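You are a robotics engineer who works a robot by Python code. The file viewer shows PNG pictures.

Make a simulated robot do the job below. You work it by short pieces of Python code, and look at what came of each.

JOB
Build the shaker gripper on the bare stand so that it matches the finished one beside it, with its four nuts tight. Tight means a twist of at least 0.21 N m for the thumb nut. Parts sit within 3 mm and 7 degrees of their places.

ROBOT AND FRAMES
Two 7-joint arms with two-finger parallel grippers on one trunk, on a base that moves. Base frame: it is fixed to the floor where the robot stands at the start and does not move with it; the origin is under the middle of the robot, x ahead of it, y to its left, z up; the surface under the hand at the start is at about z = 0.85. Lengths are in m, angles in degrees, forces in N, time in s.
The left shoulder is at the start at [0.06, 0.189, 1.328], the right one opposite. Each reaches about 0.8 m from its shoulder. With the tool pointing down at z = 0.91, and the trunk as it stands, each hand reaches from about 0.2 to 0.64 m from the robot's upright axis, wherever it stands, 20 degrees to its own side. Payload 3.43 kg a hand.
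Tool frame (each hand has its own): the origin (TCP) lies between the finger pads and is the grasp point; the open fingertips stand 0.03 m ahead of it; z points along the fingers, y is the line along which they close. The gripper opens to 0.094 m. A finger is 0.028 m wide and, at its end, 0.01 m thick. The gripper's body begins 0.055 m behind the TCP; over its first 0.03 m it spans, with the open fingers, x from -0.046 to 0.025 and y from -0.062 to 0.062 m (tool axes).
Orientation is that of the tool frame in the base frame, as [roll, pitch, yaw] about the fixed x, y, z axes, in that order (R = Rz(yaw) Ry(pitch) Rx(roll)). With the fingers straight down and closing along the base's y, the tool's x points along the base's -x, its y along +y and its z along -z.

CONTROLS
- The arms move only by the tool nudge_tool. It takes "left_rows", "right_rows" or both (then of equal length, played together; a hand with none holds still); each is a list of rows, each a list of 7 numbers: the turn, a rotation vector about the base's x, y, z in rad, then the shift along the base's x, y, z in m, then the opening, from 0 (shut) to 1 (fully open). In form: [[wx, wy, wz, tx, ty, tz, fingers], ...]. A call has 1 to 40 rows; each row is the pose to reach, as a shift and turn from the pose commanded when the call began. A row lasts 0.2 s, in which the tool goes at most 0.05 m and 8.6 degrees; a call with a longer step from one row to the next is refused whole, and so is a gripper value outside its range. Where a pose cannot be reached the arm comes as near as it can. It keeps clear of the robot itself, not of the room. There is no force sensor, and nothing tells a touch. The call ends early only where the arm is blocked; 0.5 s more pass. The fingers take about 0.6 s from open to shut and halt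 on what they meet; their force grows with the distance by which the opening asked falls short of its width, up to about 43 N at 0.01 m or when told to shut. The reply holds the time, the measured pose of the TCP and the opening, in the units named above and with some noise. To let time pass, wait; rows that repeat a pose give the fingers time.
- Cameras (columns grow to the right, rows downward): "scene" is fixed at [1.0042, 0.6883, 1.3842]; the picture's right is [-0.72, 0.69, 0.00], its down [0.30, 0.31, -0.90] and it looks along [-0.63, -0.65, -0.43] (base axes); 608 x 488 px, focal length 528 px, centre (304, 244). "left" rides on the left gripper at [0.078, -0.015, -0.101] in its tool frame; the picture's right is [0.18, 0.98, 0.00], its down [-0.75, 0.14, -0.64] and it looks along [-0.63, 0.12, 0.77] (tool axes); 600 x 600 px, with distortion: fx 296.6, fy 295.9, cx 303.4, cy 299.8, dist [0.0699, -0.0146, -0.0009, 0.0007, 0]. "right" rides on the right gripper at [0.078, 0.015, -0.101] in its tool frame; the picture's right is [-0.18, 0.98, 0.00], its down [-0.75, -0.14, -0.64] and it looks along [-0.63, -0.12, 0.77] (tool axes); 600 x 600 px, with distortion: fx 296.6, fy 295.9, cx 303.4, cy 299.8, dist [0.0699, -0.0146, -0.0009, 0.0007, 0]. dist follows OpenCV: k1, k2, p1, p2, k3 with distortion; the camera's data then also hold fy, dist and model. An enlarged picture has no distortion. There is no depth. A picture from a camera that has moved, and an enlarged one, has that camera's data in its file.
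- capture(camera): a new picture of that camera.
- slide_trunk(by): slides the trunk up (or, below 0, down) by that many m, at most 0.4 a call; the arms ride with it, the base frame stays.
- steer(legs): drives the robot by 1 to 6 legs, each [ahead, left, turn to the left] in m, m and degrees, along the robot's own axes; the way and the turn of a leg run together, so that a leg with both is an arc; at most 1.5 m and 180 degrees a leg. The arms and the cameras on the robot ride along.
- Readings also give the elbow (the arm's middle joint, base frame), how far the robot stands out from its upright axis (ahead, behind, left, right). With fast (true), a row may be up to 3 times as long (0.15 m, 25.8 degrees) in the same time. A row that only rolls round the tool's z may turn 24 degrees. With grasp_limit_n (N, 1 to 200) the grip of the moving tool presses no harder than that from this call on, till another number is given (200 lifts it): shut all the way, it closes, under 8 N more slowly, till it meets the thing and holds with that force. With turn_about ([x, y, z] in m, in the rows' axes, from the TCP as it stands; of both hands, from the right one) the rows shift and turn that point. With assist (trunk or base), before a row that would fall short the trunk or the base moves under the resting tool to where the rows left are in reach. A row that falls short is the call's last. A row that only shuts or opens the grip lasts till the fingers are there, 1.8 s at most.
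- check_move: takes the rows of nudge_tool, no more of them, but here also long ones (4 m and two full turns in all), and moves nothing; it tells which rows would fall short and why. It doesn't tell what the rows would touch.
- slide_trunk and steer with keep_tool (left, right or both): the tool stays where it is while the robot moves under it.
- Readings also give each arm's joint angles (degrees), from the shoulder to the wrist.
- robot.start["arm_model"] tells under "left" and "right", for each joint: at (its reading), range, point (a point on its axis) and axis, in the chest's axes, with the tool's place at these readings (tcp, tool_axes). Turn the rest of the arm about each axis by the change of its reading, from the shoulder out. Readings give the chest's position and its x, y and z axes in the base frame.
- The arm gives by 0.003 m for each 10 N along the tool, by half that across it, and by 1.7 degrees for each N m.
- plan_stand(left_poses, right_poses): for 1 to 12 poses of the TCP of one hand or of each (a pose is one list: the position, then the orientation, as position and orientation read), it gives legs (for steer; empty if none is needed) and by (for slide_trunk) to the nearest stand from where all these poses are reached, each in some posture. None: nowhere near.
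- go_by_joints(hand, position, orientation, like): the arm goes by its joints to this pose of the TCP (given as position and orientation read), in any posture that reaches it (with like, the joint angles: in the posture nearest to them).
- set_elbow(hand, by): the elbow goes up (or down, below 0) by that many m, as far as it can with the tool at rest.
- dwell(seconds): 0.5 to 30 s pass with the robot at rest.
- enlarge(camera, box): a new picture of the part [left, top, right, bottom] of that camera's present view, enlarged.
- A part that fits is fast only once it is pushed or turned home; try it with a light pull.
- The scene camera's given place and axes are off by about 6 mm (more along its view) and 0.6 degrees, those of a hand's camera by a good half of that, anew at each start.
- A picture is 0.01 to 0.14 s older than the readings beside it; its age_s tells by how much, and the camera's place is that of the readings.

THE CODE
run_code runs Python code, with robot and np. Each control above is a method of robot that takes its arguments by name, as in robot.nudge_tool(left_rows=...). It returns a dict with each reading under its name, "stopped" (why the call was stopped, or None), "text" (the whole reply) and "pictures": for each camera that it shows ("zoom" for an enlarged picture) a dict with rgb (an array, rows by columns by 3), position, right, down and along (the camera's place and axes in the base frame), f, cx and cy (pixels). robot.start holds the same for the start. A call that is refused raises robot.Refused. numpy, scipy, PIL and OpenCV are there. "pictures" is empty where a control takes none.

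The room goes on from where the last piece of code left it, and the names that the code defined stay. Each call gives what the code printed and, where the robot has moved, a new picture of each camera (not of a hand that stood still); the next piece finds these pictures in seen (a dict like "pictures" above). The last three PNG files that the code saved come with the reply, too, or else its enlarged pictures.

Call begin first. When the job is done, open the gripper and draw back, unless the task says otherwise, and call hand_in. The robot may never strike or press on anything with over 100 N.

Request:
begin()

```text
The code runs in /workdir/runs/start0.
time: 0.0
left_position: [0.4095, 0.0631, 1.1656]
left_orientation: [179.9, -0.1, -179.9]
left_finger_gap: 0.0938
left_joint angles: [-19.6, 23.0, 15.9, 107.0, 0.0, 34.1, 19.6]
left_elbow: [0.2386, 0.1265, 1.5765]
right_position: [0.2644, -0.4842, 1.2037]
right_orientation: [179.9, -0.1, -179.9]
right_finger_gap: 0.0939
right_joint angles: [55.5, 18.6, 11.6, 110.9, 0.0, 38.9, -55.5]
right_elbow: [0.1492, -0.3187, 1.5958]
trunk travel left (down, up): [-0.9, 0.09]
robot x, y, heading: [-0.0017, -0.0016, 0.2]
stands out: [0.461, 0.23, 0.271, 0.547]
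chest position: [0.0026, -0.0007, 1.3275]
chest axes: [[1.0, 0.0, -0.0011], [0.0, 1.0, 0.0011], [0.0011, -0.0011, 1.0]]
at 0 s; pictures: scene, right, left
```

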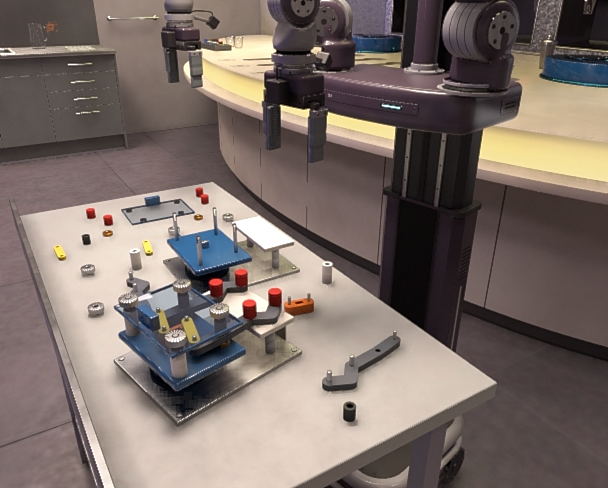

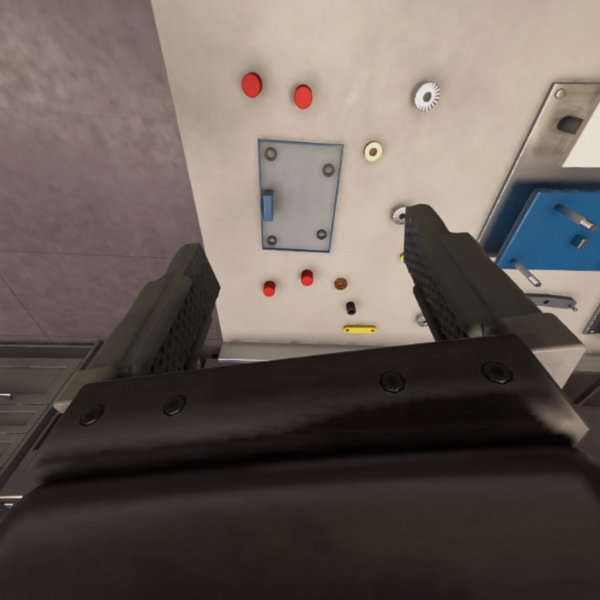

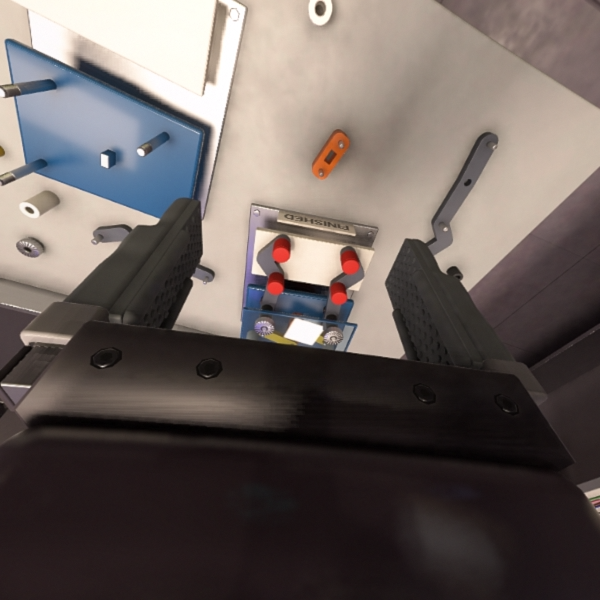

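```python
import PIL.Image as I
print({k:v for k,v in robot.start.items() if k not in('pictures','text')})
def save(p,n): I.fromarray(p['rgb']).save(n)
for i,b in enumerate([[100,260,310,430],[130,190,340,330],[20,170,240,330]]):
    r=robot.enlarge(camera='scene',box=b)
    p=r['pictures']['zoom']; save(p,f'z{i}.png'); print(p['rgb'].shape,{k:v for k,v in p.items() if k!='rgb'})
```

```text
{'stopped': None, 'time': 0.0, 'left_position': [0.4095, 0.0631, 1.1656], 'left_orientation': [179.9, -0.1, -179.9], 'left_finger_gap': 0.0938, 'left_joint angles': [-19.6, 23.0, 15.9, 107.0, 0.0, 34.1, 19.6], 'left_elbow': [0.2386, 0.1265, 1.5765], 'right_position': [0.2644, -0.4842, 1.2037], 'right_orientation': [179.9, -0.1, -179.9], 'right_finger_gap': 0.0939, 'right_joint angles': [55.5, 18.6, 11.6, 110.9, 0.0, 38.9, -55.5], 'right_elbow': [0.1492, -0.3187, 1.5958], 'trunk travel left (down, up)': [-0.9, 0.09], 'robot x, y, heading': [-0.0017, -0.0016, 0.2], 'stands out': [0.461, 0.23, 0.271, 0.547], 'chest position': [0.0026, -0.0007, 1.3275], 'chest axes': [[1.0, 0.0, -0.0011], [0.0, 1.0, 0.0011], [0.0011, -0.0011, 1.0]], 'arm_model': {'left': {'at': [-19.57, 23.0, 15.87, 107.04, 0.0, 34.09, 19.57], 'range': [[-129.0, 129.0], [-18.0, 155.0], [-26.0, 95.0], [2.0, 147.0], [-164.0, 164.0], [-115.0, 55.0], [-172.0, 172.0]], 'point': [[0.0587, 0.1902, -0.0997], [0.0586, 0.1903, 0.0003], [0.1169, 0.1697, 0.1465], [0.236, 0.1274, 0.2485], [0.3089, 0.1015, 0.1964], [0.4062, 0.0668, 0.0442], [0.4063, 0.0667, -0.0258]], 'axis': [[-0.0011, 0.0011, 1.0], [0.335, 0.9422, -0.0007], [0.335, 0.9422, -0.0007], [0.335, 0.9422, -0.0007], [-0.5291, 0.1888, 0.8273], [0.335, 0.9422, -0.0007], [-0.0011, 0.0011, 1.0]], 'slides': [False, False, False, False, False, False, False], 'tcp': [0.4064, 0.0665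, -0.1608], 'tool_axes': [[-1.0, 0.0, -0.0011], [0.0, 1.0, -0.0011], [0.0011, -0.0011, -1.0]]}, 'right': {'at': [55.5, 18.58, 11.62, 110.92, 0.02, 38.88, -55.52], 'range': [[-129.0, 129.0], [-18.0, 155.0], [-26.0, 95.0], [2.0, 147.0], [-164.0, 164.0], [-115.0, 55.0], [-172.0, 172.0]], 'point': [[0.0587, -0.1874, -0.0993], [0.0586, -0.1873, 0.0007], [0.0871, -0.2288, 0.1512], [0.1491, -0.3192, 0.2712], [0.1952, -0.3863, 0.2257], [0.2608, -0.4816, 0.0827], [0.2609, -0.4817, 0.0127]], 'axis': [[0.0011, -0.0011, -1.0], [0.8241, 0.5664, 0.0002], [0.8241, 0.5664, 0.0002], [0.8241, 0.5664, 0.0002], [0.3564, -0.5182, -0.7774], [0.8243, 0.5662, 0.0005], [0.0013, -0.0011, -1.0]], 'slides': [False, False, False, False, False, False, False], 'tcp': [0.2611, -0.4818, -0.1223], 'tool_axes': [[-1.0, -0.0001, -0.0013], [-0.0001, 1.0, -0.0011], [0.0013, -0.0011, -1.0]]}}}
(488, 608, 3) {'position': array([1.0042, 0.6883, 1.3842]), 'right': array([-0.7205,  0.6934,  0.    ]), 'down': array([ 0.2957,  0.3072, -0.9045]), 'along': array([-0.6273, -0.6517, -0.4264]), 'f': 1516.7, 'cx': 588.2, 'cy': -45.9, 'age_s': 0.101}
(488, 608, 3) {'position': array([1.0042, 0.6883, 1.3842]), 'right': array([-0.7205,  0.6934,  0.    ]), 'down': array([ 0.2957,  0.3072, -0.9045]), 'along': array([-0.6273, -0.6517, -0.4264]), 'f': 1529.8, 'cx': 503.8, 'cy': 197.7, 'age_s': 0.101}
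(488, 608, 3) {'position': array([1.0042, 0.6883, 1.3842]), 'right': array([-0.7205,  0.6934,  0.    ]), 'down': array([ 0.2957,  0.3072, -0.9045]), 'along': array([-0.6273, -0.6517, -0.4264]), 'f': 1460.2, 'cx': 784.9, 'cy': 227.4, 'age_s': 0.101}
at 0 s; pictures: z0.png, z1.png, z2.png
```

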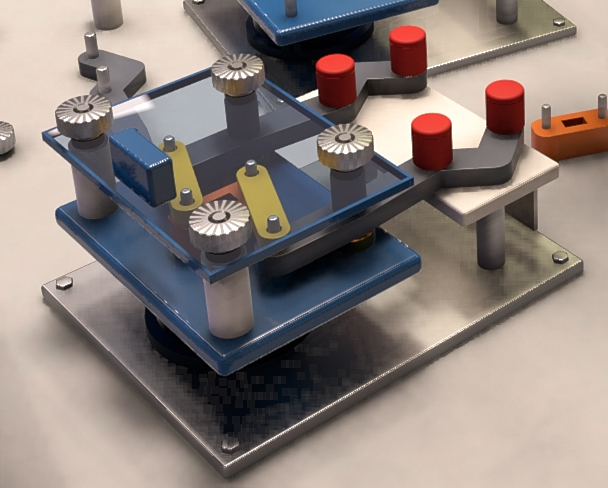

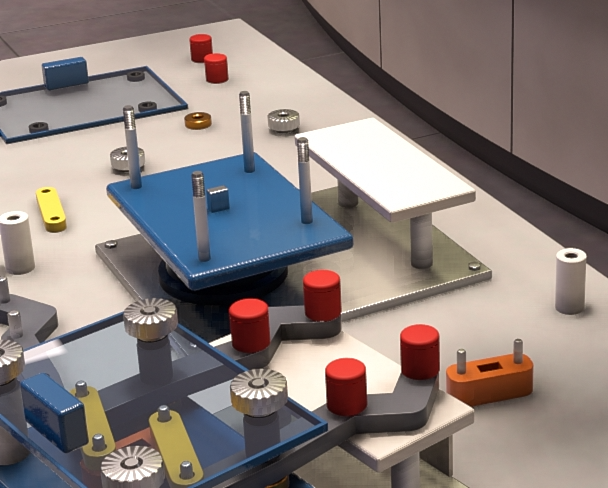

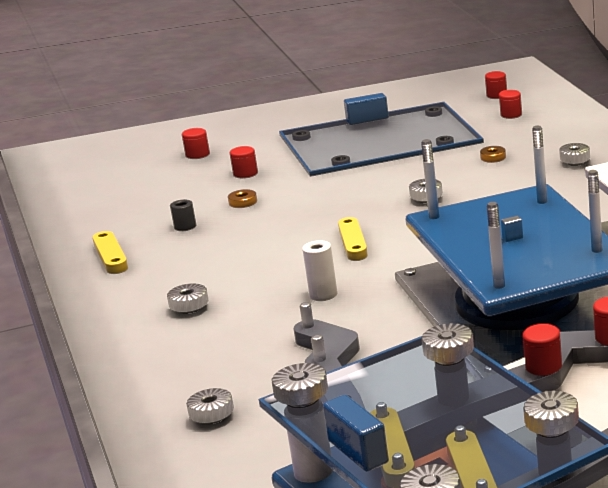

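```python
import time, cv2
from scipy.spatial.transform import Rotation as Ro
def brief(p): return {k:v for k,v in p.items() if k!='rgb'}
print(brief(robot.start['pictures']['left']))
print(brief(robot.start['pictures']['right']))
for i,b in enumerate([[110,270,210,370],[160,290,260,390],[200,260,300,360]]):
    r=robot.enlarge(camera='scene',box=b)
    p=r['pictures']['zoom']; I.fromarray(p['rgb']).resize((int(p['rgb'].shape[1]*1.6),int(p['rgb'].shape[0]*1.6)),I.LANCZOS).save(f'z{i}.png'); print(p['rgb'].shape)
print(r.keys())
```

```text
{'position': array([0.3305, 0.051 , 1.2672]), 'right': array([-1.847e-01,  9.828e-01,  4.000e-04]), 'down': array([0.7545, 0.1415, 0.641 ]), 'along': array([ 0.6298,  0.1186, -0.7676]), 'f': 296.6, 'cx': 303.4, 'cy': 299.8, 'fy': 295.9, 'dist': array([ 0.0699, -0.0146, -0.0009,  0.0007,  0.    ]), 'model': 'radial', 'age_s': 0.077}
{'position': array([ 0.1865, -0.4706,  1.303 ]), 'right': array([0.1822, 0.9832, 0.0015]), 'down': array([ 0.7543, -0.1409,  0.6412]), 'along': array([ 0.6307, -0.1157, -0.7674]), 'f': 296.6, 'cx': 303.4, 'cy': 299.8, 'fy': 295.9, 'dist': array([ 0.0699, -0.0146, -0.0009,  0.0007,  0.    ]), 'model': 'radial', 'age_s': 0.076}
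(488, 608, 3)
(488, 608, 3)
(488, 608, 3)
dict_keys(['stopped', 'text', '4.88 times; it has an f, cx and cy of its own', 'pictures'])
at 0 s; pictures: z0.png, z1.png, z2.png
```

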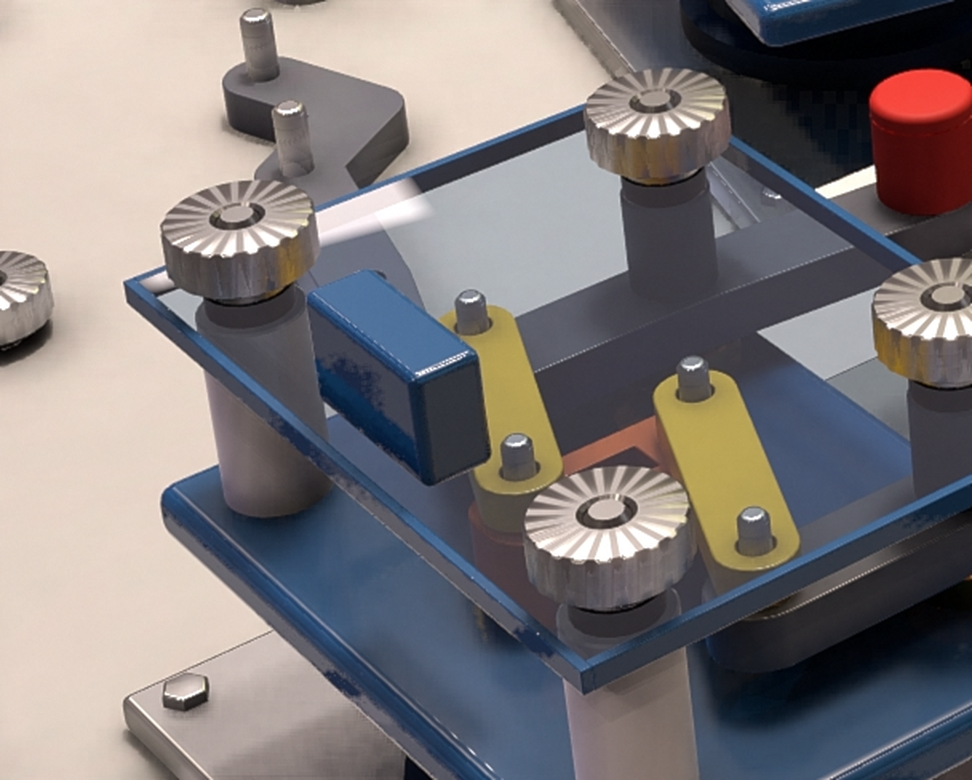

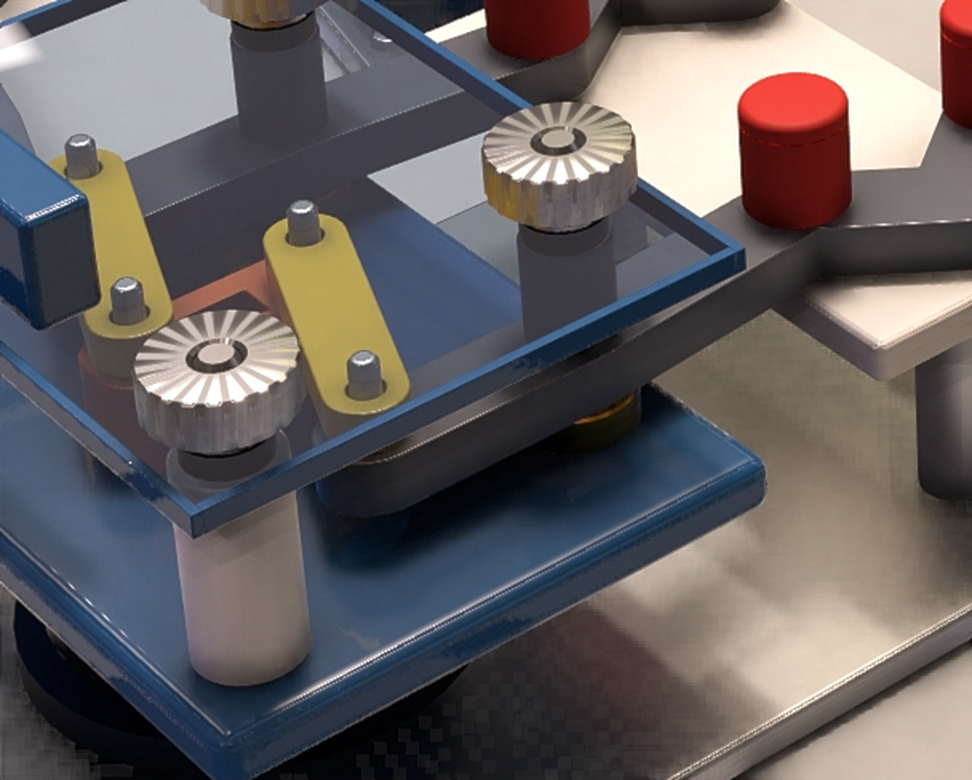

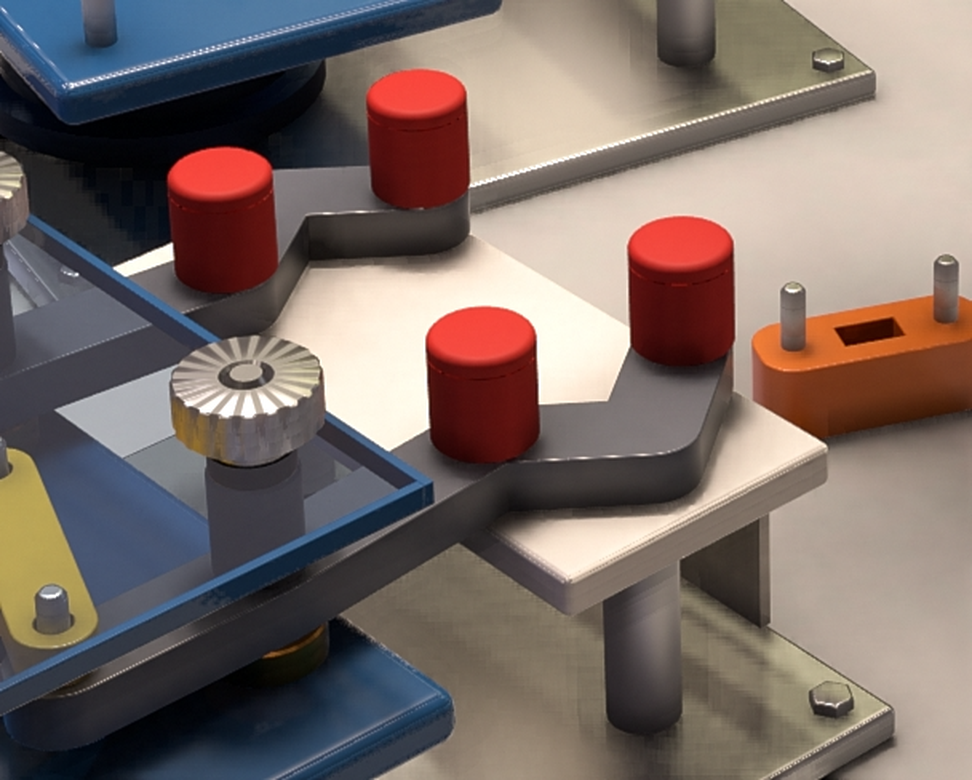

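```python
lib = r'''
import numpy as np, cv2, time, pickle
import PIL.Image as I
from scipy.spatial.transform import Rotation as Ro
np.set_printoptions(precision=4,suppress=True,linewidth=160)
A=np.array
def eul(o): return Ro.from_euler('xyz',o,degrees=True)
def down(yaw=0,tilt=0):
    # fingers down; yaw 0: camera on the -x side looking toward +x. tilt>0 makes the camera look more steeply down
    return Ro.from_euler('z',yaw,degrees=True)*Ro.from_euler('y',tilt,degrees=True)*Ro.from_matrix(np.diag([-1.,1,-1]))
def upd(r):
    global last
    if 'left_position' in r: last=r
    return r
def meas(h): return A(last[h+'_position']), eul(last[h+'_orientation'])
def sync(h):
    p,R=meas(h); cmd[h]['p']=p; cmd[h]['R']=R
def mkrows(h,wps,v=0.04,w=8.0):
    p0,R0=cmd[h]['p'],cmd[h]['R']; p,R,g=p0,R0,cmd[h]['g']; rows=[]
    for (p1,R1,g1) in wps:
        p1=p if p1 is None else A(p1,float); R1=R if R1 is None else R1; g1=g if g1 is None else g1
        dr=(R1*R.inv()).as_rotvec()
        n=max(1,int(np.ceil(max(np.linalg.norm(p1-p)/v,np.degrees(np.linalg.norm(dr))/w)-1e-6)))
        for i in range(1,n+1):
            t=i/n; Ri=Ro.from_rotvec(dr*t)*R
            rows.append((p+(p1-p)*t,Ri,g1))
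        p,R,g=p1,R1,g1
    return rows
def rel(h,rows):
    p0,R0=cmd[h]['p'],cmd[h]['R']
    return [[*map(float,(R*R0.inv()).as_rotvec()),*map(float,p-p0),float(g)] for p,R,g in rows]
def play(h,rows,quiet=False,**kw):
    r=None
    while rows:
        part,rows=rows[:40],rows[40:]
        r=upd(robot.nudge_tool(**{h+'_rows':rel(h,part)},**kw))
        cmd[h].update(p=part[-1][0],R=part[-1][1],g=part[-1][2])
        if r['stopped']:
            print('STOPPED',r['stopped']); sync(h); break
    p,R=meas(h)
    if not quiet: print(h,'t',r['time'],'p',p,'err mm',np.round((p-cmd[h]['p'])*1e3,1),'rot',np.round(np.degrees((R*cmd[h]['R'].inv()).as_rotvec()),1),'gap',r[h+'_finger_gap'])
    return r
def go(h,p=None,R=None,g=None,v=0.04,w=8.0,quiet=False,**kw):
    return play(h,mkrows(h,[(p,R,g)],v,w),quiet,**kw)
def path(h,wps,v=0.04,w=8.0,quiet=False,**kw):
    return play(h,mkrows(h,wps,v,w),quiet,**kw)
def chk(h,wps):
    return robot.check_move(**{h+'_rows':rel(h,mkrows(h,wps,0.15,25))})['text']
def save(p,n,s=1):
    im=I.fromarray(p['rgb'] if isinstance(p,dict) else p)
    if s!=1: im=im.resize((int(im.width*s),int(im.height*s)),I.LANCZOS)
    im.save(n)
def camR(p): 
    M=np.stack([p['right'],p['down'],p['along']],1); u,s,vt=np.linalg.svd(M); return u@vt
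def proj(p,X):
    X=np.atleast_2d(A(X,float)); c=(X-p['position'])@camR(p); x=c[:,0]/c[:,2]; y=c[:,1]/c[:,2]
    if 'dist' in p:
        k1,k2,p1,p2,k3=p['dist']; r2=x*x+y*y; d=1+k1*r2+k2*r2*r2+k3*r2**3
        x,y=x*d+2*p1*x*y+p2*(r2+2*x*x), y*d+p1*(r2+2*y*y)+2*p2*x*y
    return np.stack([p['f']*x+p['cx'],p.get('fy',p['f'])*y+p['cy']],1)
def ray(p,uv):
    x=(uv[0]-p['cx'])/p['f']; y=(uv[1]-p['cy'])/p.get('fy',p['f'])
    if 'dist' in p:
        k1,k2,p1,p2,k3=p['dist']; x0,y0=x,y
        for _ in range(20):
            r2=x*x+y*y; d=1+k1*r2+k2*r2*r2
            x,y=(x0-2*p1*x*y-p2*(r2+2*x*x))/d,(y0-p1*(r2+2*y*y)-2*p2*x*y)/d
    d=camR(p)@A([x,y,1.]); return d/np.linalg.norm(d)
def onz(p,uv,z):
    d=ray(p,uv); return p['position']+d*(z-p['position'][2])/d[2]
def tri(obs):
    M=np.zeros((3,3)); b=np.zeros(3)
    for p,uv in obs:
        d=ray(p,uv); Q=np.eye(3)-np.outer(d,d); M+=Q; b+=Q@p['position']
    X=np.linalg.solve(M,b)
    return X,[round(float(np.linalg.norm(np.cross(X-p['position'],ray(p,uv))))*1e3,2) for p,uv in obs]
'''
open('lib1.py','w').write(lib); exec(lib)
last=robot.start
cmd={h:dict(p=A(last[h+'_position']),R=down(0),g=1.0) for h in('left','right')}
sc=robot.start['pictures']['scene']
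for n,uv in dict(finbase=(178,422),finb2=(115,360),finb3=(301,352),bare1=(299,270),bare2=(165,262),tbl=(497,385),tbl2=(215,182),tbl3=(20,214)).items(): print(n,onz(sc,uv,0.85))
print(chk('left',[([0.42,0.2,1.12],down(0,20),1)]))
r=go('left',[0.42,0.2,1.12],down(0,20))
print(r['text'])
```

```text
finbase [0.7442 0.1669 0.85  ]
finb2 [ 0.7438 -0.0231  0.85  ]
finb3 [0.5124 0.1702 0.85  ]
bare1 [ 0.3169 -0.0413  0.85  ]
bare2 [ 0.5045 -0.2741  0.85  ]
tbl [0.355  0.4352 0.85  ]
tbl2 [ 0.1025 -0.6537  0.85  ]
tbl3 [ 0.6384 -0.7957  0.85  ]
every row is in reach
left t 2.0 p [0.4201 0.2016 1.1212] err mm [0.1 1.6 1.2] rot [0.1 0.2 0.1] gap 0.0938
time: 2.0
left_position: [0.4201, 0.2016, 1.1212]
left_orientation: [179.9, -20.2, -179.9]
left_finger_gap: 0.0938
left_joint angles: [1.7, 39.4, 13.7, 92.7, -0.7, 54.2, -1.1]
left_elbow: [0.3063, 0.1948, 1.5199]
right_position: [0.2639, -0.4839, 1.2036]
right_orientation: [179.9, -0.2, -179.9]
right_finger_gap: 0.0939
right_joint angles: [55.6, 18.6, 11.6, 110.9, 0.0, 38.9, -55.6]
right_elbow: [0.1492, -0.3187, 1.5958]
left joints allow a turn about the tool's z of: [170.0, -170.0]
trunk travel left (down, up): [-0.9, 0.09]
robot x, y, heading: [-0.0017, -0.0016, 0.2]
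stands out: [0.537, 0.23, 0.263, 0.546]
chest position: [0.0031, -0.0002, 1.3275]
chest axes: [[1.0, 0.0, -0.0015], [0.0, 1.0, 0.0007], [0.0015, -0.0007, 1.0]]
at 2 s; pictures: scene, left
```

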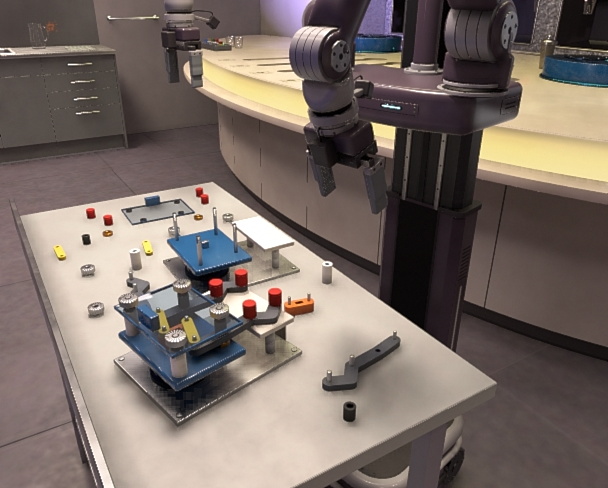

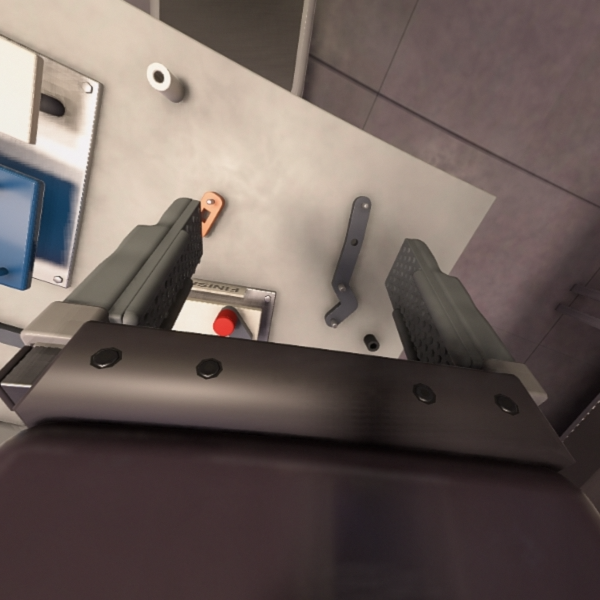

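```python
pics={}
def cap(h,name=None,box=None):
    if box is None: p=robot.capture(camera=h)['pictures'][h]
    else: p=robot.enlarge(camera=h,box=[int(b) for b in box])['pictures']['zoom']
    p['hand']=h
    if h!='scene': p['tcp']=meas(h)
    if name: pics[name]=p
    return p
r=robot.capture(camera='left'); print(r.keys(), r['text'])
cap('left','L0')
print(chk('left',[([0.63,0.07,1.10],down(0,0),1)]))
r=go('left',[0.63,0.07,1.10],down(0,0))
cap('left','L1')
save(cap('left','L1z',[150,20,450,320]),'a.png',1.6)
```

```text
dict_keys(['stopped', 'text', 'taken', 'pictures']) taken
left hand would fall short: row 2 (row 2: joint 6 at its end (1 is at the shoulder); short by 0.126 m and 10.0 degrees; no clear posture reaches the last pose from here; it does with the base 0.1 m ahead and 0.0 to the left; it does with the tool turned by [0.0, -15.0, 0.0] degrees about the base axes; with assist the robot looks for a place from which the rows are in reach)
left t 3.9 p [0.5268 0.1333 1.1067] err mm [-103.2   63.3    6.7] rot [-0.   9.4 -0. ] gap 0.0938
at 4 s; pictures: scene, left, a.png
```

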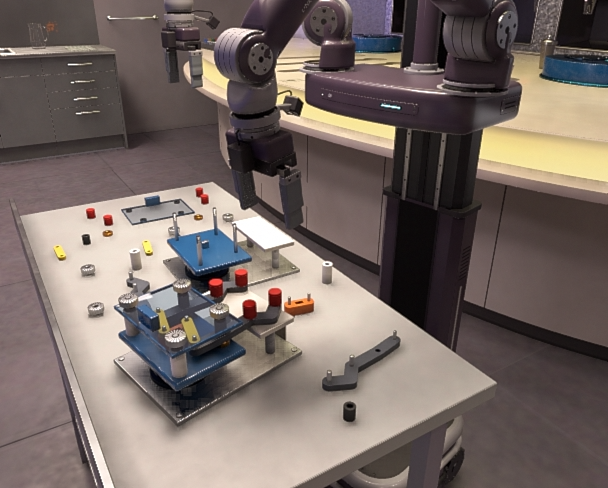

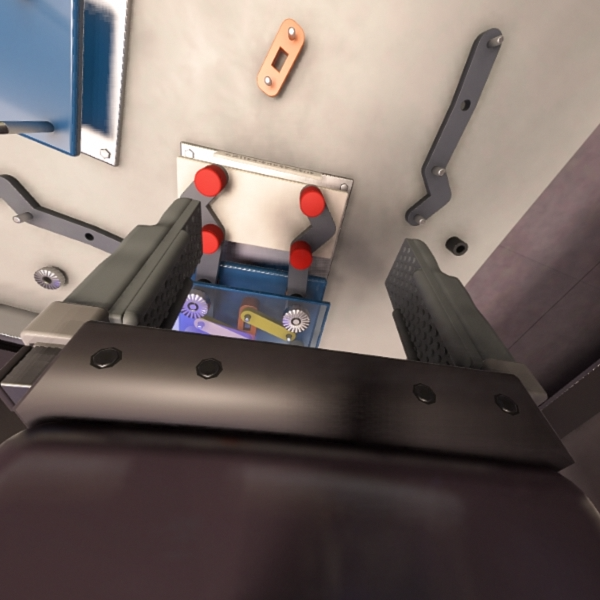

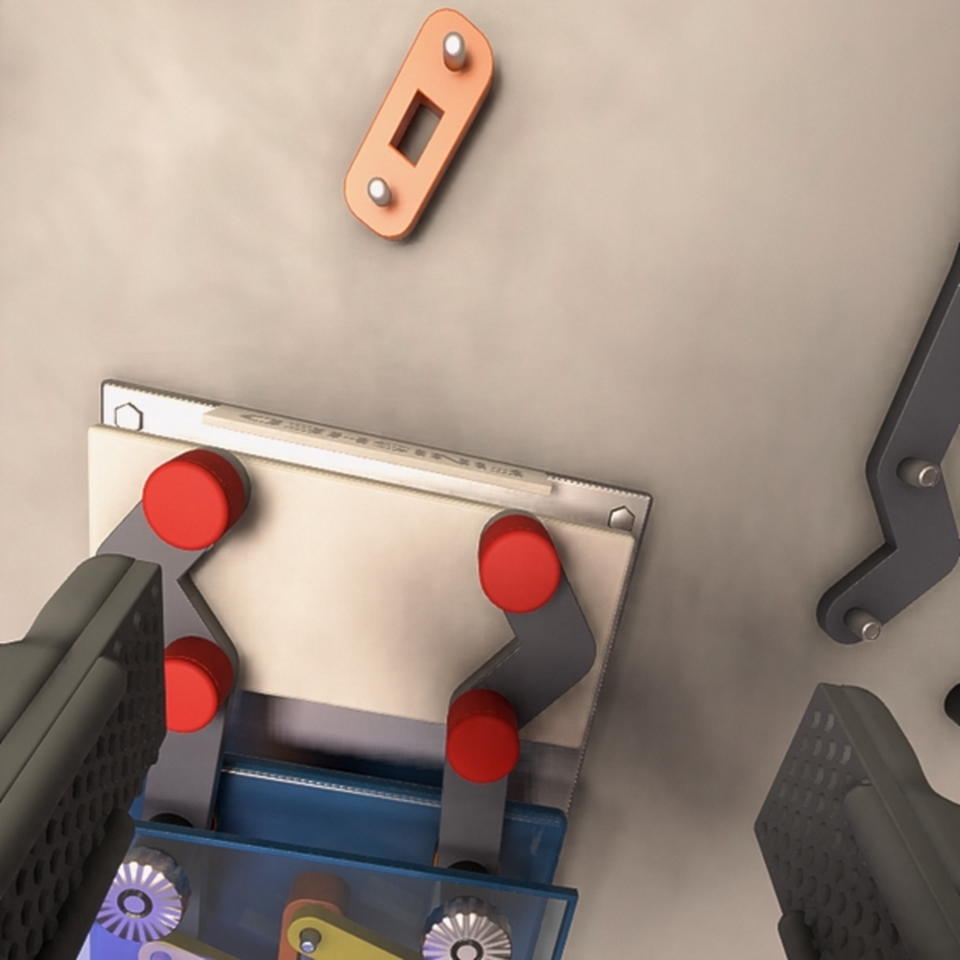

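```python
print(r['text']); print(r.keys())
lib2=r'''
AM=robot.start['arm_model']
def fk_chest(h,q):
    m=AM[h]; R=np.eye(3); t=np.zeros(3); pts=[]
    for i in range(7):
        a=A(m['axis'][i]); a=a/np.linalg.norm(a); c=A(m['point'][i])
        pts.append(R@c+t)
        Ri=Ro.from_rotvec(a*np.radians(q[i]-m['at'][i])).as_matrix()
        t=R@(c-Ri@c)+t; R=R@Ri
    return R@A(m['tcp'])+t, R@A(m['tool_axes']).T, pts
def chest(r=None):
    r=r or last
    return A(r['chest position']), Ro.from_matrix(A(r['chest axes']).T).as_matrix()
def fk(h,q,ch=None):
    cp,cR=ch or chest(); p,R,pts=fk_chest(h,q); return cp+cR@p, cR@R, [cp+cR@x for x in pts]
from scipy.optimize import least_squares
def ik(h,p,R,q0=None,ch=None,margin=2):
    ch=ch or chest(); q0=A(q0 if q0 is not None else last[h+'_joint angles'],float); rg=A(AM[h]['range']); Rm=R.as_matrix()
    def f(q):
        pp,RR,_=fk(h,q,ch); return np.r_[(pp-p)*1000,np.degrees(Ro.from_matrix(RR@Rm.T).as_rotvec())*3,(q-q0)*0.002]
    s=least_squares(f,np.clip(q0,rg[:,0]+margin+.01,rg[:,1]-margin-.01),bounds=(rg[:,0]+margin,rg[:,1]-margin))
    return s.x, float(np.linalg.norm(s.fun[:6]))
'''
open('lib2.py','w').write(lib2); exec(lib2)
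for h in('left','right'):
    p,R,_=fk(h,last[h+'_joint angles']); print(p,meas(h)[0],np.degrees((Ro.from_matrix(R)*meas(h)[1].inv()).as_rotvec()))
for dz in (0.08,0,-0.1):
  ch=(A([0,0,1.3275+dz]),np.eye(3))
  for z in (0.87,0.95,1.02,1.1):
    ok=[x for x in np.arange(0.15,0.8,0.02) if ik('left',A([x,0.189,z]),down(0),ch=ch)[1]<1]
    print(dz,z,round(min(ok),2),round(max(ok),2))
```

```text
time: 3.9
left_position: [0.5268, 0.1333, 1.1067]
left_orientation: [-180.0, -9.4, 180.0]
left_finger_gap: 0.0938
left_joint angles: [-6.1, 53.3, 6.5, 74.0, 1.2, 55.3, 5.3]
left_elbow: [0.3395, 0.1585, 1.4739]
left hand out of reach, approached as far as the arm can: row 4 (row 4: joint 6 at its end (1 is at the shoulder); short by 0.014 m and 1.0 degrees)
right_position: [0.2639, -0.4843, 1.2035]
right_orientation: [179.9, -0.2, -179.9]
right_finger_gap: 0.0939
right_joint angles: [55.6, 18.2, 12.5, 110.5, 0.0, 38.9, -55.7]
right_elbow: [0.1468, -0.3218, 1.5991]
left joints allow a turn about the tool's z of: [170.0, -160.0]
trunk travel left (down, up): [-0.9, 0.09]
robot x, y, heading: [-0.0017, -0.0016, 0.2]
stands out: [0.605, 0.23, 0.26, 0.547]
chest position: [0.0009, -0.0009, 1.3271]
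chest axes: [[1.0, 0.0, -0.0017], [0.0, 1.0, 0.001], [0.0017, -0.001, 1.0]]
dict_keys(['stopped', 'text', 'time', 'left_position', 'left_orientation', 'left_finger_gap', 'left_joint angles', 'left_elbow', 'left hand out of reach, approached as far as the arm can', 'right_position', 'right_orientation', 'right_finger_gap', 'right_joint angles', 'right_elbow', "left joints allow a turn about the tool's z of", 'trunk travel left (down, up)', 'robot x, y, heading', 'stands out', 'chest position', 'chest axes', 'pictures'])
[0.525  0.136  1.1074] [0.5268 0.1333 1.1067] [-0.0303 -0.2185 -0.0367]
[ 0.2609 -0.4825  1.203 ] [ 0.2639 -0.4843  1.2035] [-0.03   -0.1104  0.0014]
0.08 0.87 0.15 0.55
0.08 0.95 0.15 0.59
0.08 1.02 0.15 0.61
0.08 1.1 0.15 0.61
0 0.87 0.15 0.59
0 0.95 0.15 0.61
0 1.02 0.15 0.61
0 1.1 0.15 0.59
-0.1 0.87 0.15 0.61
-0.1 0.95 0.15 0.61
-0.1 1.02 0.19 0.59
-0.1 1.1 0.23 0.53
at 4 s; pictures: none, as the robot has not moved
```

```python
lib3=r'''
def play(h,rows,quiet=False,**kw):
    r=None; global ok
    ok=True
    while rows:
        part,rows=rows[:40],rows[40:]
        r=upd(robot.nudge_tool(**{h+'_rows':rel(h,part)},**kw))
        cmd[h].update(p=part[-1][0],R=part[-1][1],g=part[-1][2])
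        odd=[k for k in r if k not in KN]
        if r['stopped'] or odd:
            print('!!',r['stopped'],[(k,r[k]) for k in odd])
            if r['stopped'] or any('reach' in k or 'block' in k for k in odd):
                sync(h); ok=False; break
    p,R=meas(h)
    if not quiet: print(h,'t',r['time'],'p',p,'err mm',np.round((p-cmd[h]['p'])*1e3,1),'rot',np.round(np.degrees((R*cmd[h]['R'].inv()).as_rotvec()),1),'gap',r[h+'_finger_gap'])
    return r
KN=set(['stopped','text','time','pictures','trunk travel left (down, up)','robot x, y, heading','stands out','chest position','chest axes']+[h+s for h in('left','right') for s in('_position','_orientation','_finger_gap','_joint angles','_elbow'," joints allow a turn about the tool's z of")])
'''
open('lib3.py','w').write(lib3); exec(lib3)
sync('left')
P=[];Q=[]
for i in range(8):
    p=robot.capture(camera='left')['pictures']['left']; P.append(np.r_[p['position'],p['along'],p['right']])
print(A(P))
for i in range(8):
    r=upd(robot.dwell(seconds=0.5)); print(r['left_position'],r['left_orientation'],r['left_joint angles'],r['chest position'],r['robot x, y, heading'],r['left_finger_gap'])
```

```text
[[ 0.4664  0.1206  1.2185  0.4995  0.1189 -0.8581 -0.1808  0.9831  0.0309]
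 [ 0.4664  0.1206  1.2185  0.4995  0.1189 -0.8581 -0.1808  0.9831  0.0309]
 [ 0.4664  0.1206  1.2185  0.4995  0.1189 -0.8581 -0.1808  0.9831  0.0309]
 [ 0.4664  0.1206  1.2185  0.4995  0.1189 -0.8581 -0.1808  0.9831  0.0309]
 [ 0.4664  0.1206  1.2185  0.4995  0.1189 -0.8581 -0.1808  0.9831  0.0309]
 [ 0.4664  0.1206  1.2185  0.4995  0.1189 -0.8581 -0.1808  0.9831  0.0309]
 [ 0.4664  0.1206  1.2185  0.4995  0.1189 -0.8581 -0.1808  0.9831  0.0309]
 [ 0.4664  0.1206  1.2185  0.4995  0.1189 -0.8581 -0.1808  0.9831  0.0309]]
[0.5267, 0.1333, 1.1065] [-180.0, -9.4, 180.0] [-6.1, 53.4, 6.5, 74.0, 1.2, 55.3, 5.3] [0.0008, -0.0008, 1.3271] [-0.0017, -0.0016, 0.2] 0.0938
[0.5267, 0.1333, 1.1066] [-180.0, -9.4, 180.0] [-6.1, 53.3, 6.5, 74.0, 1.2, 55.3, 5.3] [0.0008, -0.0008, 1.3271] [-0.0017, -0.0016, 0.2] 0.0938
[0.5267, 0.1334, 1.1066] [-180.0, -9.4, 180.0] [-6.1, 53.3, 6.5, 74.0, 1.2, 55.3, 5.3] [0.0008, -0.0008, 1.3271] [-0.0017, -0.0016, 0.2] 0.0938
[0.5267, 0.1334, 1.1066] [-180.0, -9.4, 180.0] [-6.1, 53.3, 6.5, 74.0, 1.2, 55.3, 5.3] [0.0008, -0.0008, 1.3271] [-0.0017, -0.0016, 0.2] 0.0938
[0.5267, 0.1333, 1.1066] [-180.0, -9.4, 180.0] [-6.1, 53.3, 6.5, 74.0, 1.2, 55.3, 5.3] [0.0008, -0.0008, 1.3271] [-0.0017, -0.0016, 0.2] 0.0938
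[0.5267, 0.1333, 1.1066] [-180.0, -9.4, 180.0] [-6.1, 53.3, 6.5, 74.0, 1.2, 55.3, 5.3] [0.0008, -0.0008, 1.3271] [-0.0017, -0.0016, 0.2] 0.0938
[0.5267, 0.1333, 1.1066] [-180.0, -9.4, 180.0] [-6.1, 53.3, 6.5, 74.0, 1.2, 55.3, 5.3] [0.0008, -0.0008, 1.3271] [-0.0017, -0.0016, 0.2] 0.0938
[0.5267, 0.1333, 1.1066] [-180.0, -9.4, 180.0] [-6.1, 53.3, 6.5, 74.0, 1.2, 55.3, 5.3] [0.0008, -0.0008, 1.3271] [-0.0017, -0.0016, 0.2] 0.0938
at 8 s; pictures: scene
```

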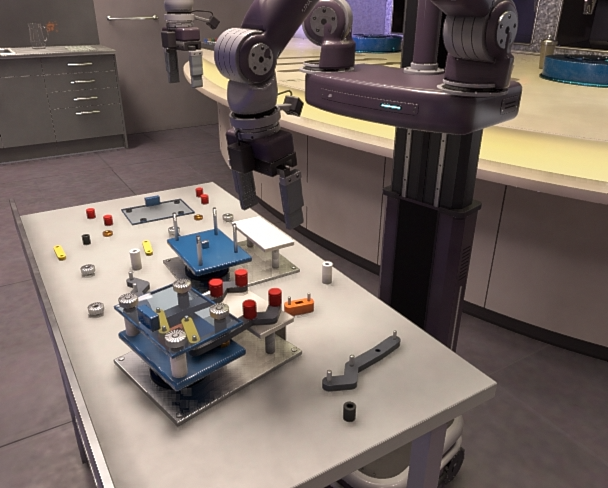

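```python
wps=[([0.50,0.13,1.12],down(0,0),1),([0.50,0.13,1.12],down(75,0),1),([0.52,0.11,1.12],down(150,5),1),([0.62,0.07,1.09],down(160,30),1)]
print(chk('left',wps))
wps2=[([0.50,0.13,1.12],down(0,0),1),([0.50,0.13,1.12],down(-75,0),1),([0.52,0.11,1.12],down(-150,5),1),([0.62,0.07,1.09],down(-160,30),1)]
print(chk('left',wps2))
```

```text
every row is in reach
every row is in reach
at 8 s; pictures: scene
```

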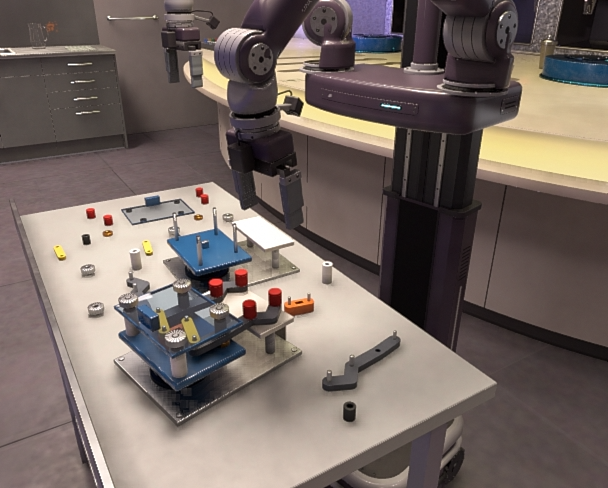

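```python
r=path('left',wps)
p=cap('left','L2')
uv=proj(p,[[0.64,0.07,0.93]])[0]; print(uv)
save(cap('left','L2z',[uv[0]-140,uv[1]-140,uv[0]+140,uv[1]+140]),'a.png',1.6)
```

```text
left t 13.8 p [0.6201 0.0712 1.0901] err mm [0.1 1.2 0.1] rot [ 0.   0.3 -0. ] gap 0.0938
[285.2774 242.939 ]
at 14 s; pictures: scene, left, a.png
```

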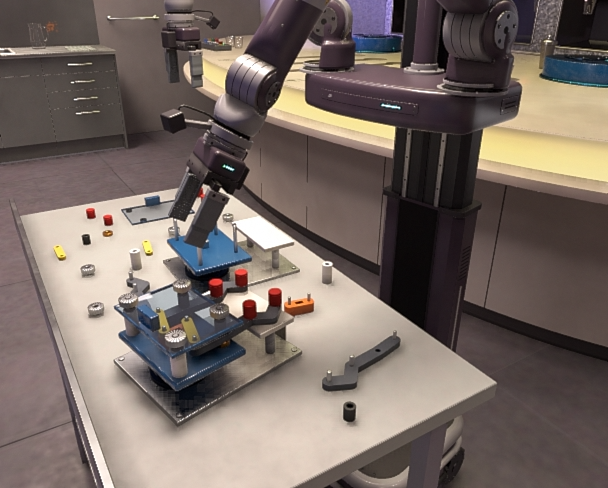

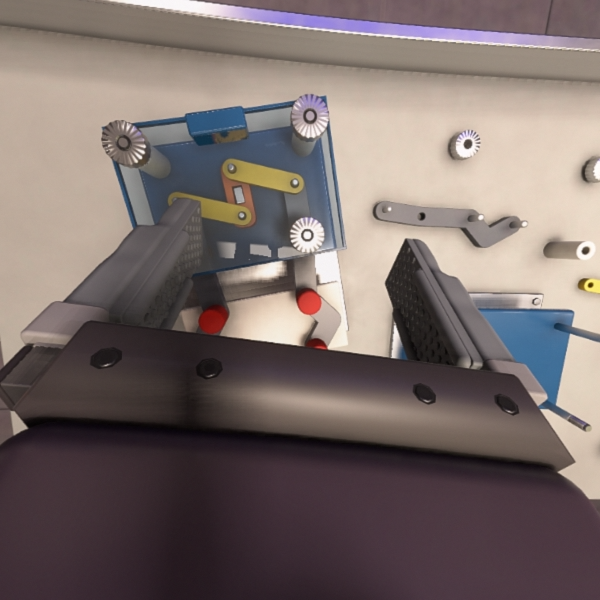

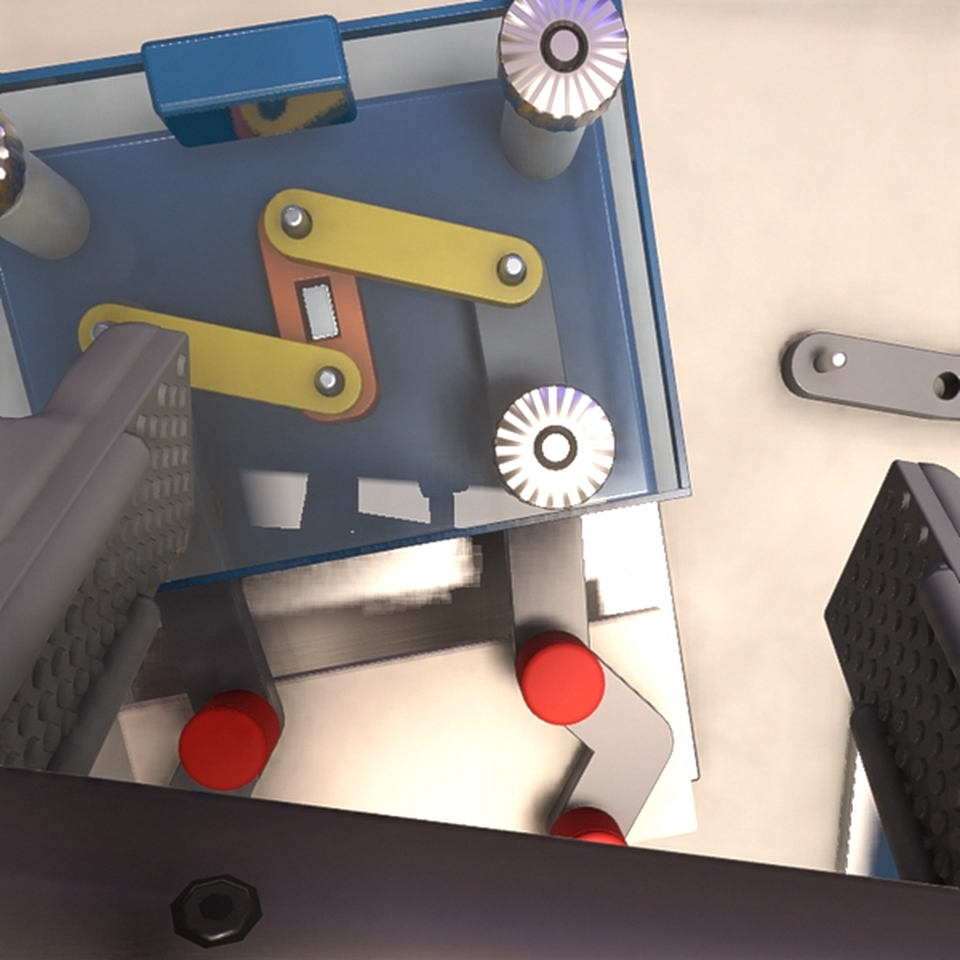

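```python
def zoom(h,X,half,name=None,size=None):
    """enlarge around world point X; half = half-size in m"""
    p=robot.capture(camera=h)['pictures'][h] if h not in seen2 or seen2[h][0]!=last['time'] else seen2[h][1]
    seen2[h]=(last['time'],p)
    uv=proj(p,[X])[0]; d=np.dot(A(X)-p['position'],p['along']); s=max(half/d*p['f'],size or 0)
    W,H=p['rgb'].shape[1],p['rgb'].shape[0]
    s=min(s,H/2-1); u=np.clip(uv[0],s,W-s); v=np.clip(uv[1],s,H-s)
    return cap(h,name,[round(u-s),round(v-s),round(u+s),round(v+s)])
seen2={}
t0=time.time()
go('left',[0.57,0.075,1.09],down(165,30))
cap('left','L3')
save(zoom('left',[0.655,0.07,0.93],0.1,'L3z'),'a.png',1.6)
print(time.time()-t0)
wps=[([0.45,-0.10,1.12],down(150,25),1)]
print(chk('left',wps))
```

```text
left t 14.6 p [0.5678 0.0764 1.0908] err mm [-2.2  1.4  0.8] rot [-0.   0.2 -0.1] gap 0.0938
5.897818565368652
every row is in reach
at 15 s; pictures: scene, left, a.png
```

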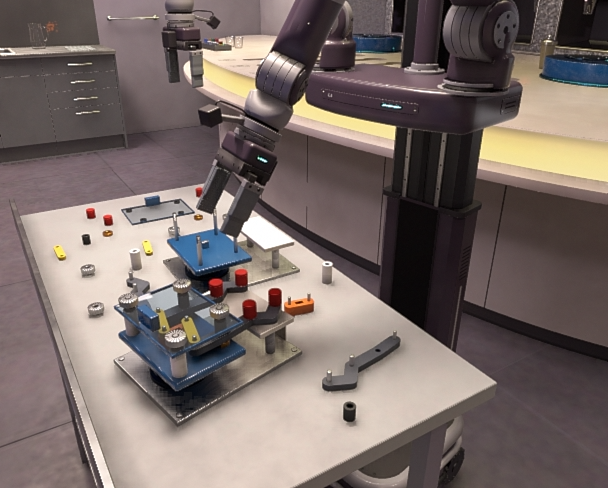

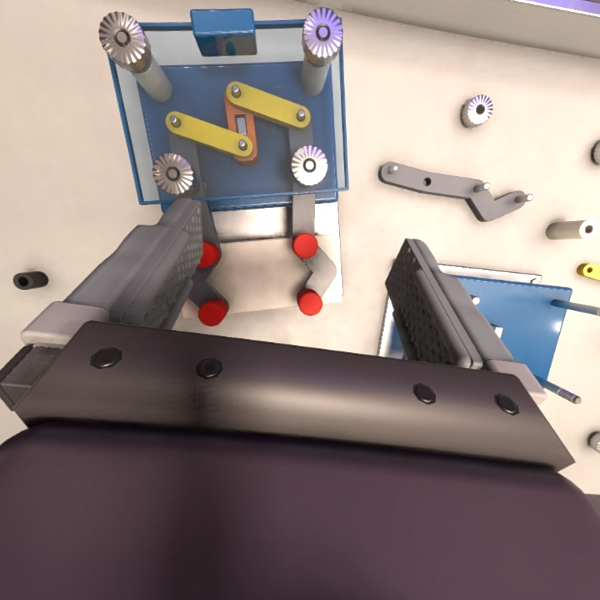

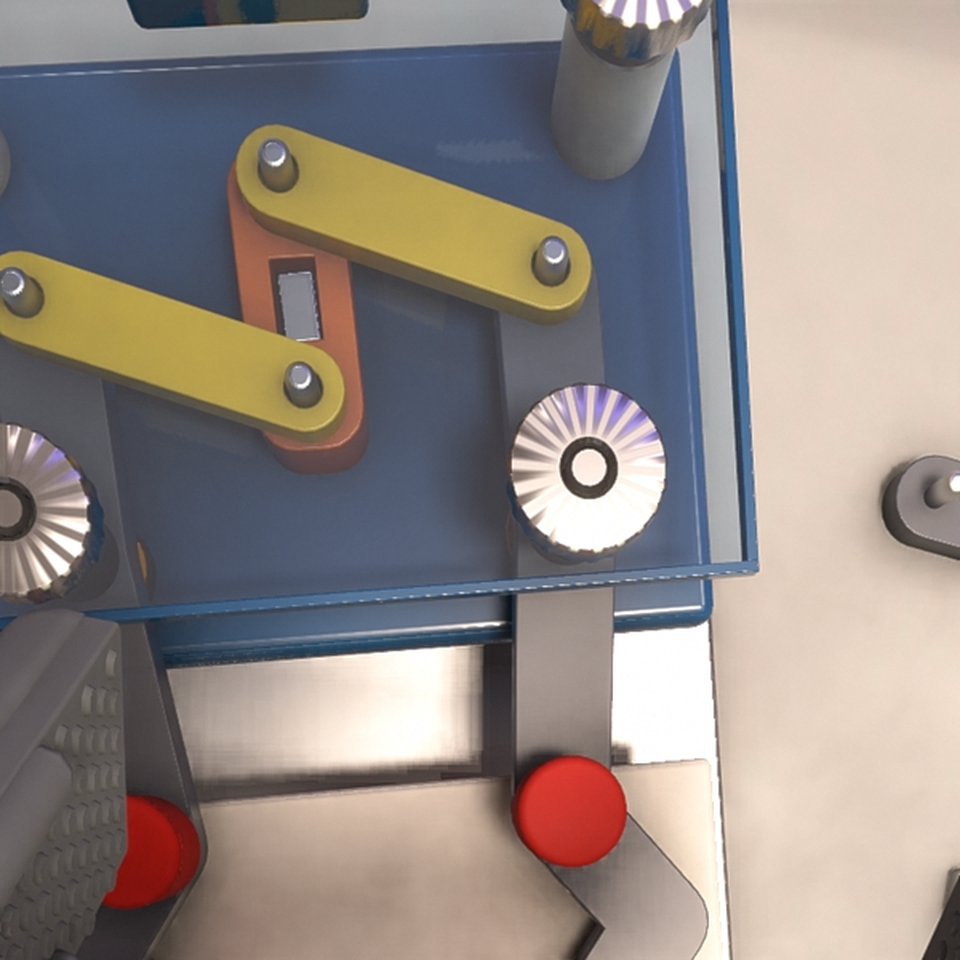

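```python
def settle(h=None,t=0.5):
    r=upd(robot.dwell(seconds=t))
    if h:
        p,R=meas(h); print(' settled',p,'err',np.round((p-cmd[h]['p'])*1e3,1),'rot',np.round(np.degrees((R*cmd[h]['R'].inv()).as_rotvec()),1),'gap',r[h+'_finger_gap'])
    return r
def mosaic(h,name,rows=2):
    """undistorted 3x picture of the upper part of a hand camera"""
    base=cap(h,name); tiles=[cap(h,None,[x,y,x+210,y+210]) for y in (0,150)[:rows] for x in (0,195,390)]
    F=890.; W,H=1800,1080; out=np.zeros((H,W,3),np.uint8); cx,cy=900.,890.
    for t in tiles:
        s=F/t['f']; M=A([[s,0,cx-s*t['cx']],[0,s,cy-s*t['cy']]])
        w=cv2.warpAffine(t['rgb'],M,(W,H),flags=cv2.INTER_CUBIC); m=cv2.warpAffine(np.ones(t['rgb'].shape[:2],np.uint8),M,(W,H),flags=cv2.INTER_NEAREST)
        m=cv2.erode(m,np.ones((5,5),np.uint8))>0; out[m]=w[m]
    q={k:base[k] for k in('position','right','down','along','hand','tcp')}; q.update(rgb=out,f=F,cx=cx,cy=cy); pics[name+'m']=q; return q
settle('left')
t0=time.time(); m=mosaic('left','L3'); print(time.time()-t0); save(m,'a.png')
print(brief(pics['L3z']))
r=path('left',wps); settle('left')
m=mosaic('left','L4'); save(m,'b.png')
```

```text
settled [0.5683 0.0766 1.0913] err [-1.7  1.6  1.3] rot [0.2 0.3 0. ] gap 0.0938
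7.312774181365967
{'position': array([0.5873, 0.0857, 1.2154]), 'right': array([-0.1003, -0.9908,  0.0905]), 'down': array([-0.9761,  0.1155,  0.1837]), 'along': array([-0.1925, -0.0699, -0.9788]), 'f': 809.9, 'cx': 351.6, 'cy': 655.2, 'age_s': 0.09, 'hand': 'left', 'tcp': (array([0.5678, 0.0764, 1.0908]), Rotation.from_matrix(array([[ 0.8378, -0.2613,  0.4794],
                            [-0.2261, -0.9652, -0.1311],
                            [ 0.497 ,  0.0015, -0.8678]])))}
left t 17.5 p [ 0.4505 -0.0994  1.123 ] err mm [0.5 0.6 3. ] rot [ 0.2 -0.1 -0.1] gap 0.0938
 settled [ 0.4507 -0.0994  1.1229] err [0.7 0.6 2.9] rot [ 0.2 -0.1 -0.1] gap 0.0938
at 18 s; pictures: scene, left, a.png, b.png
```

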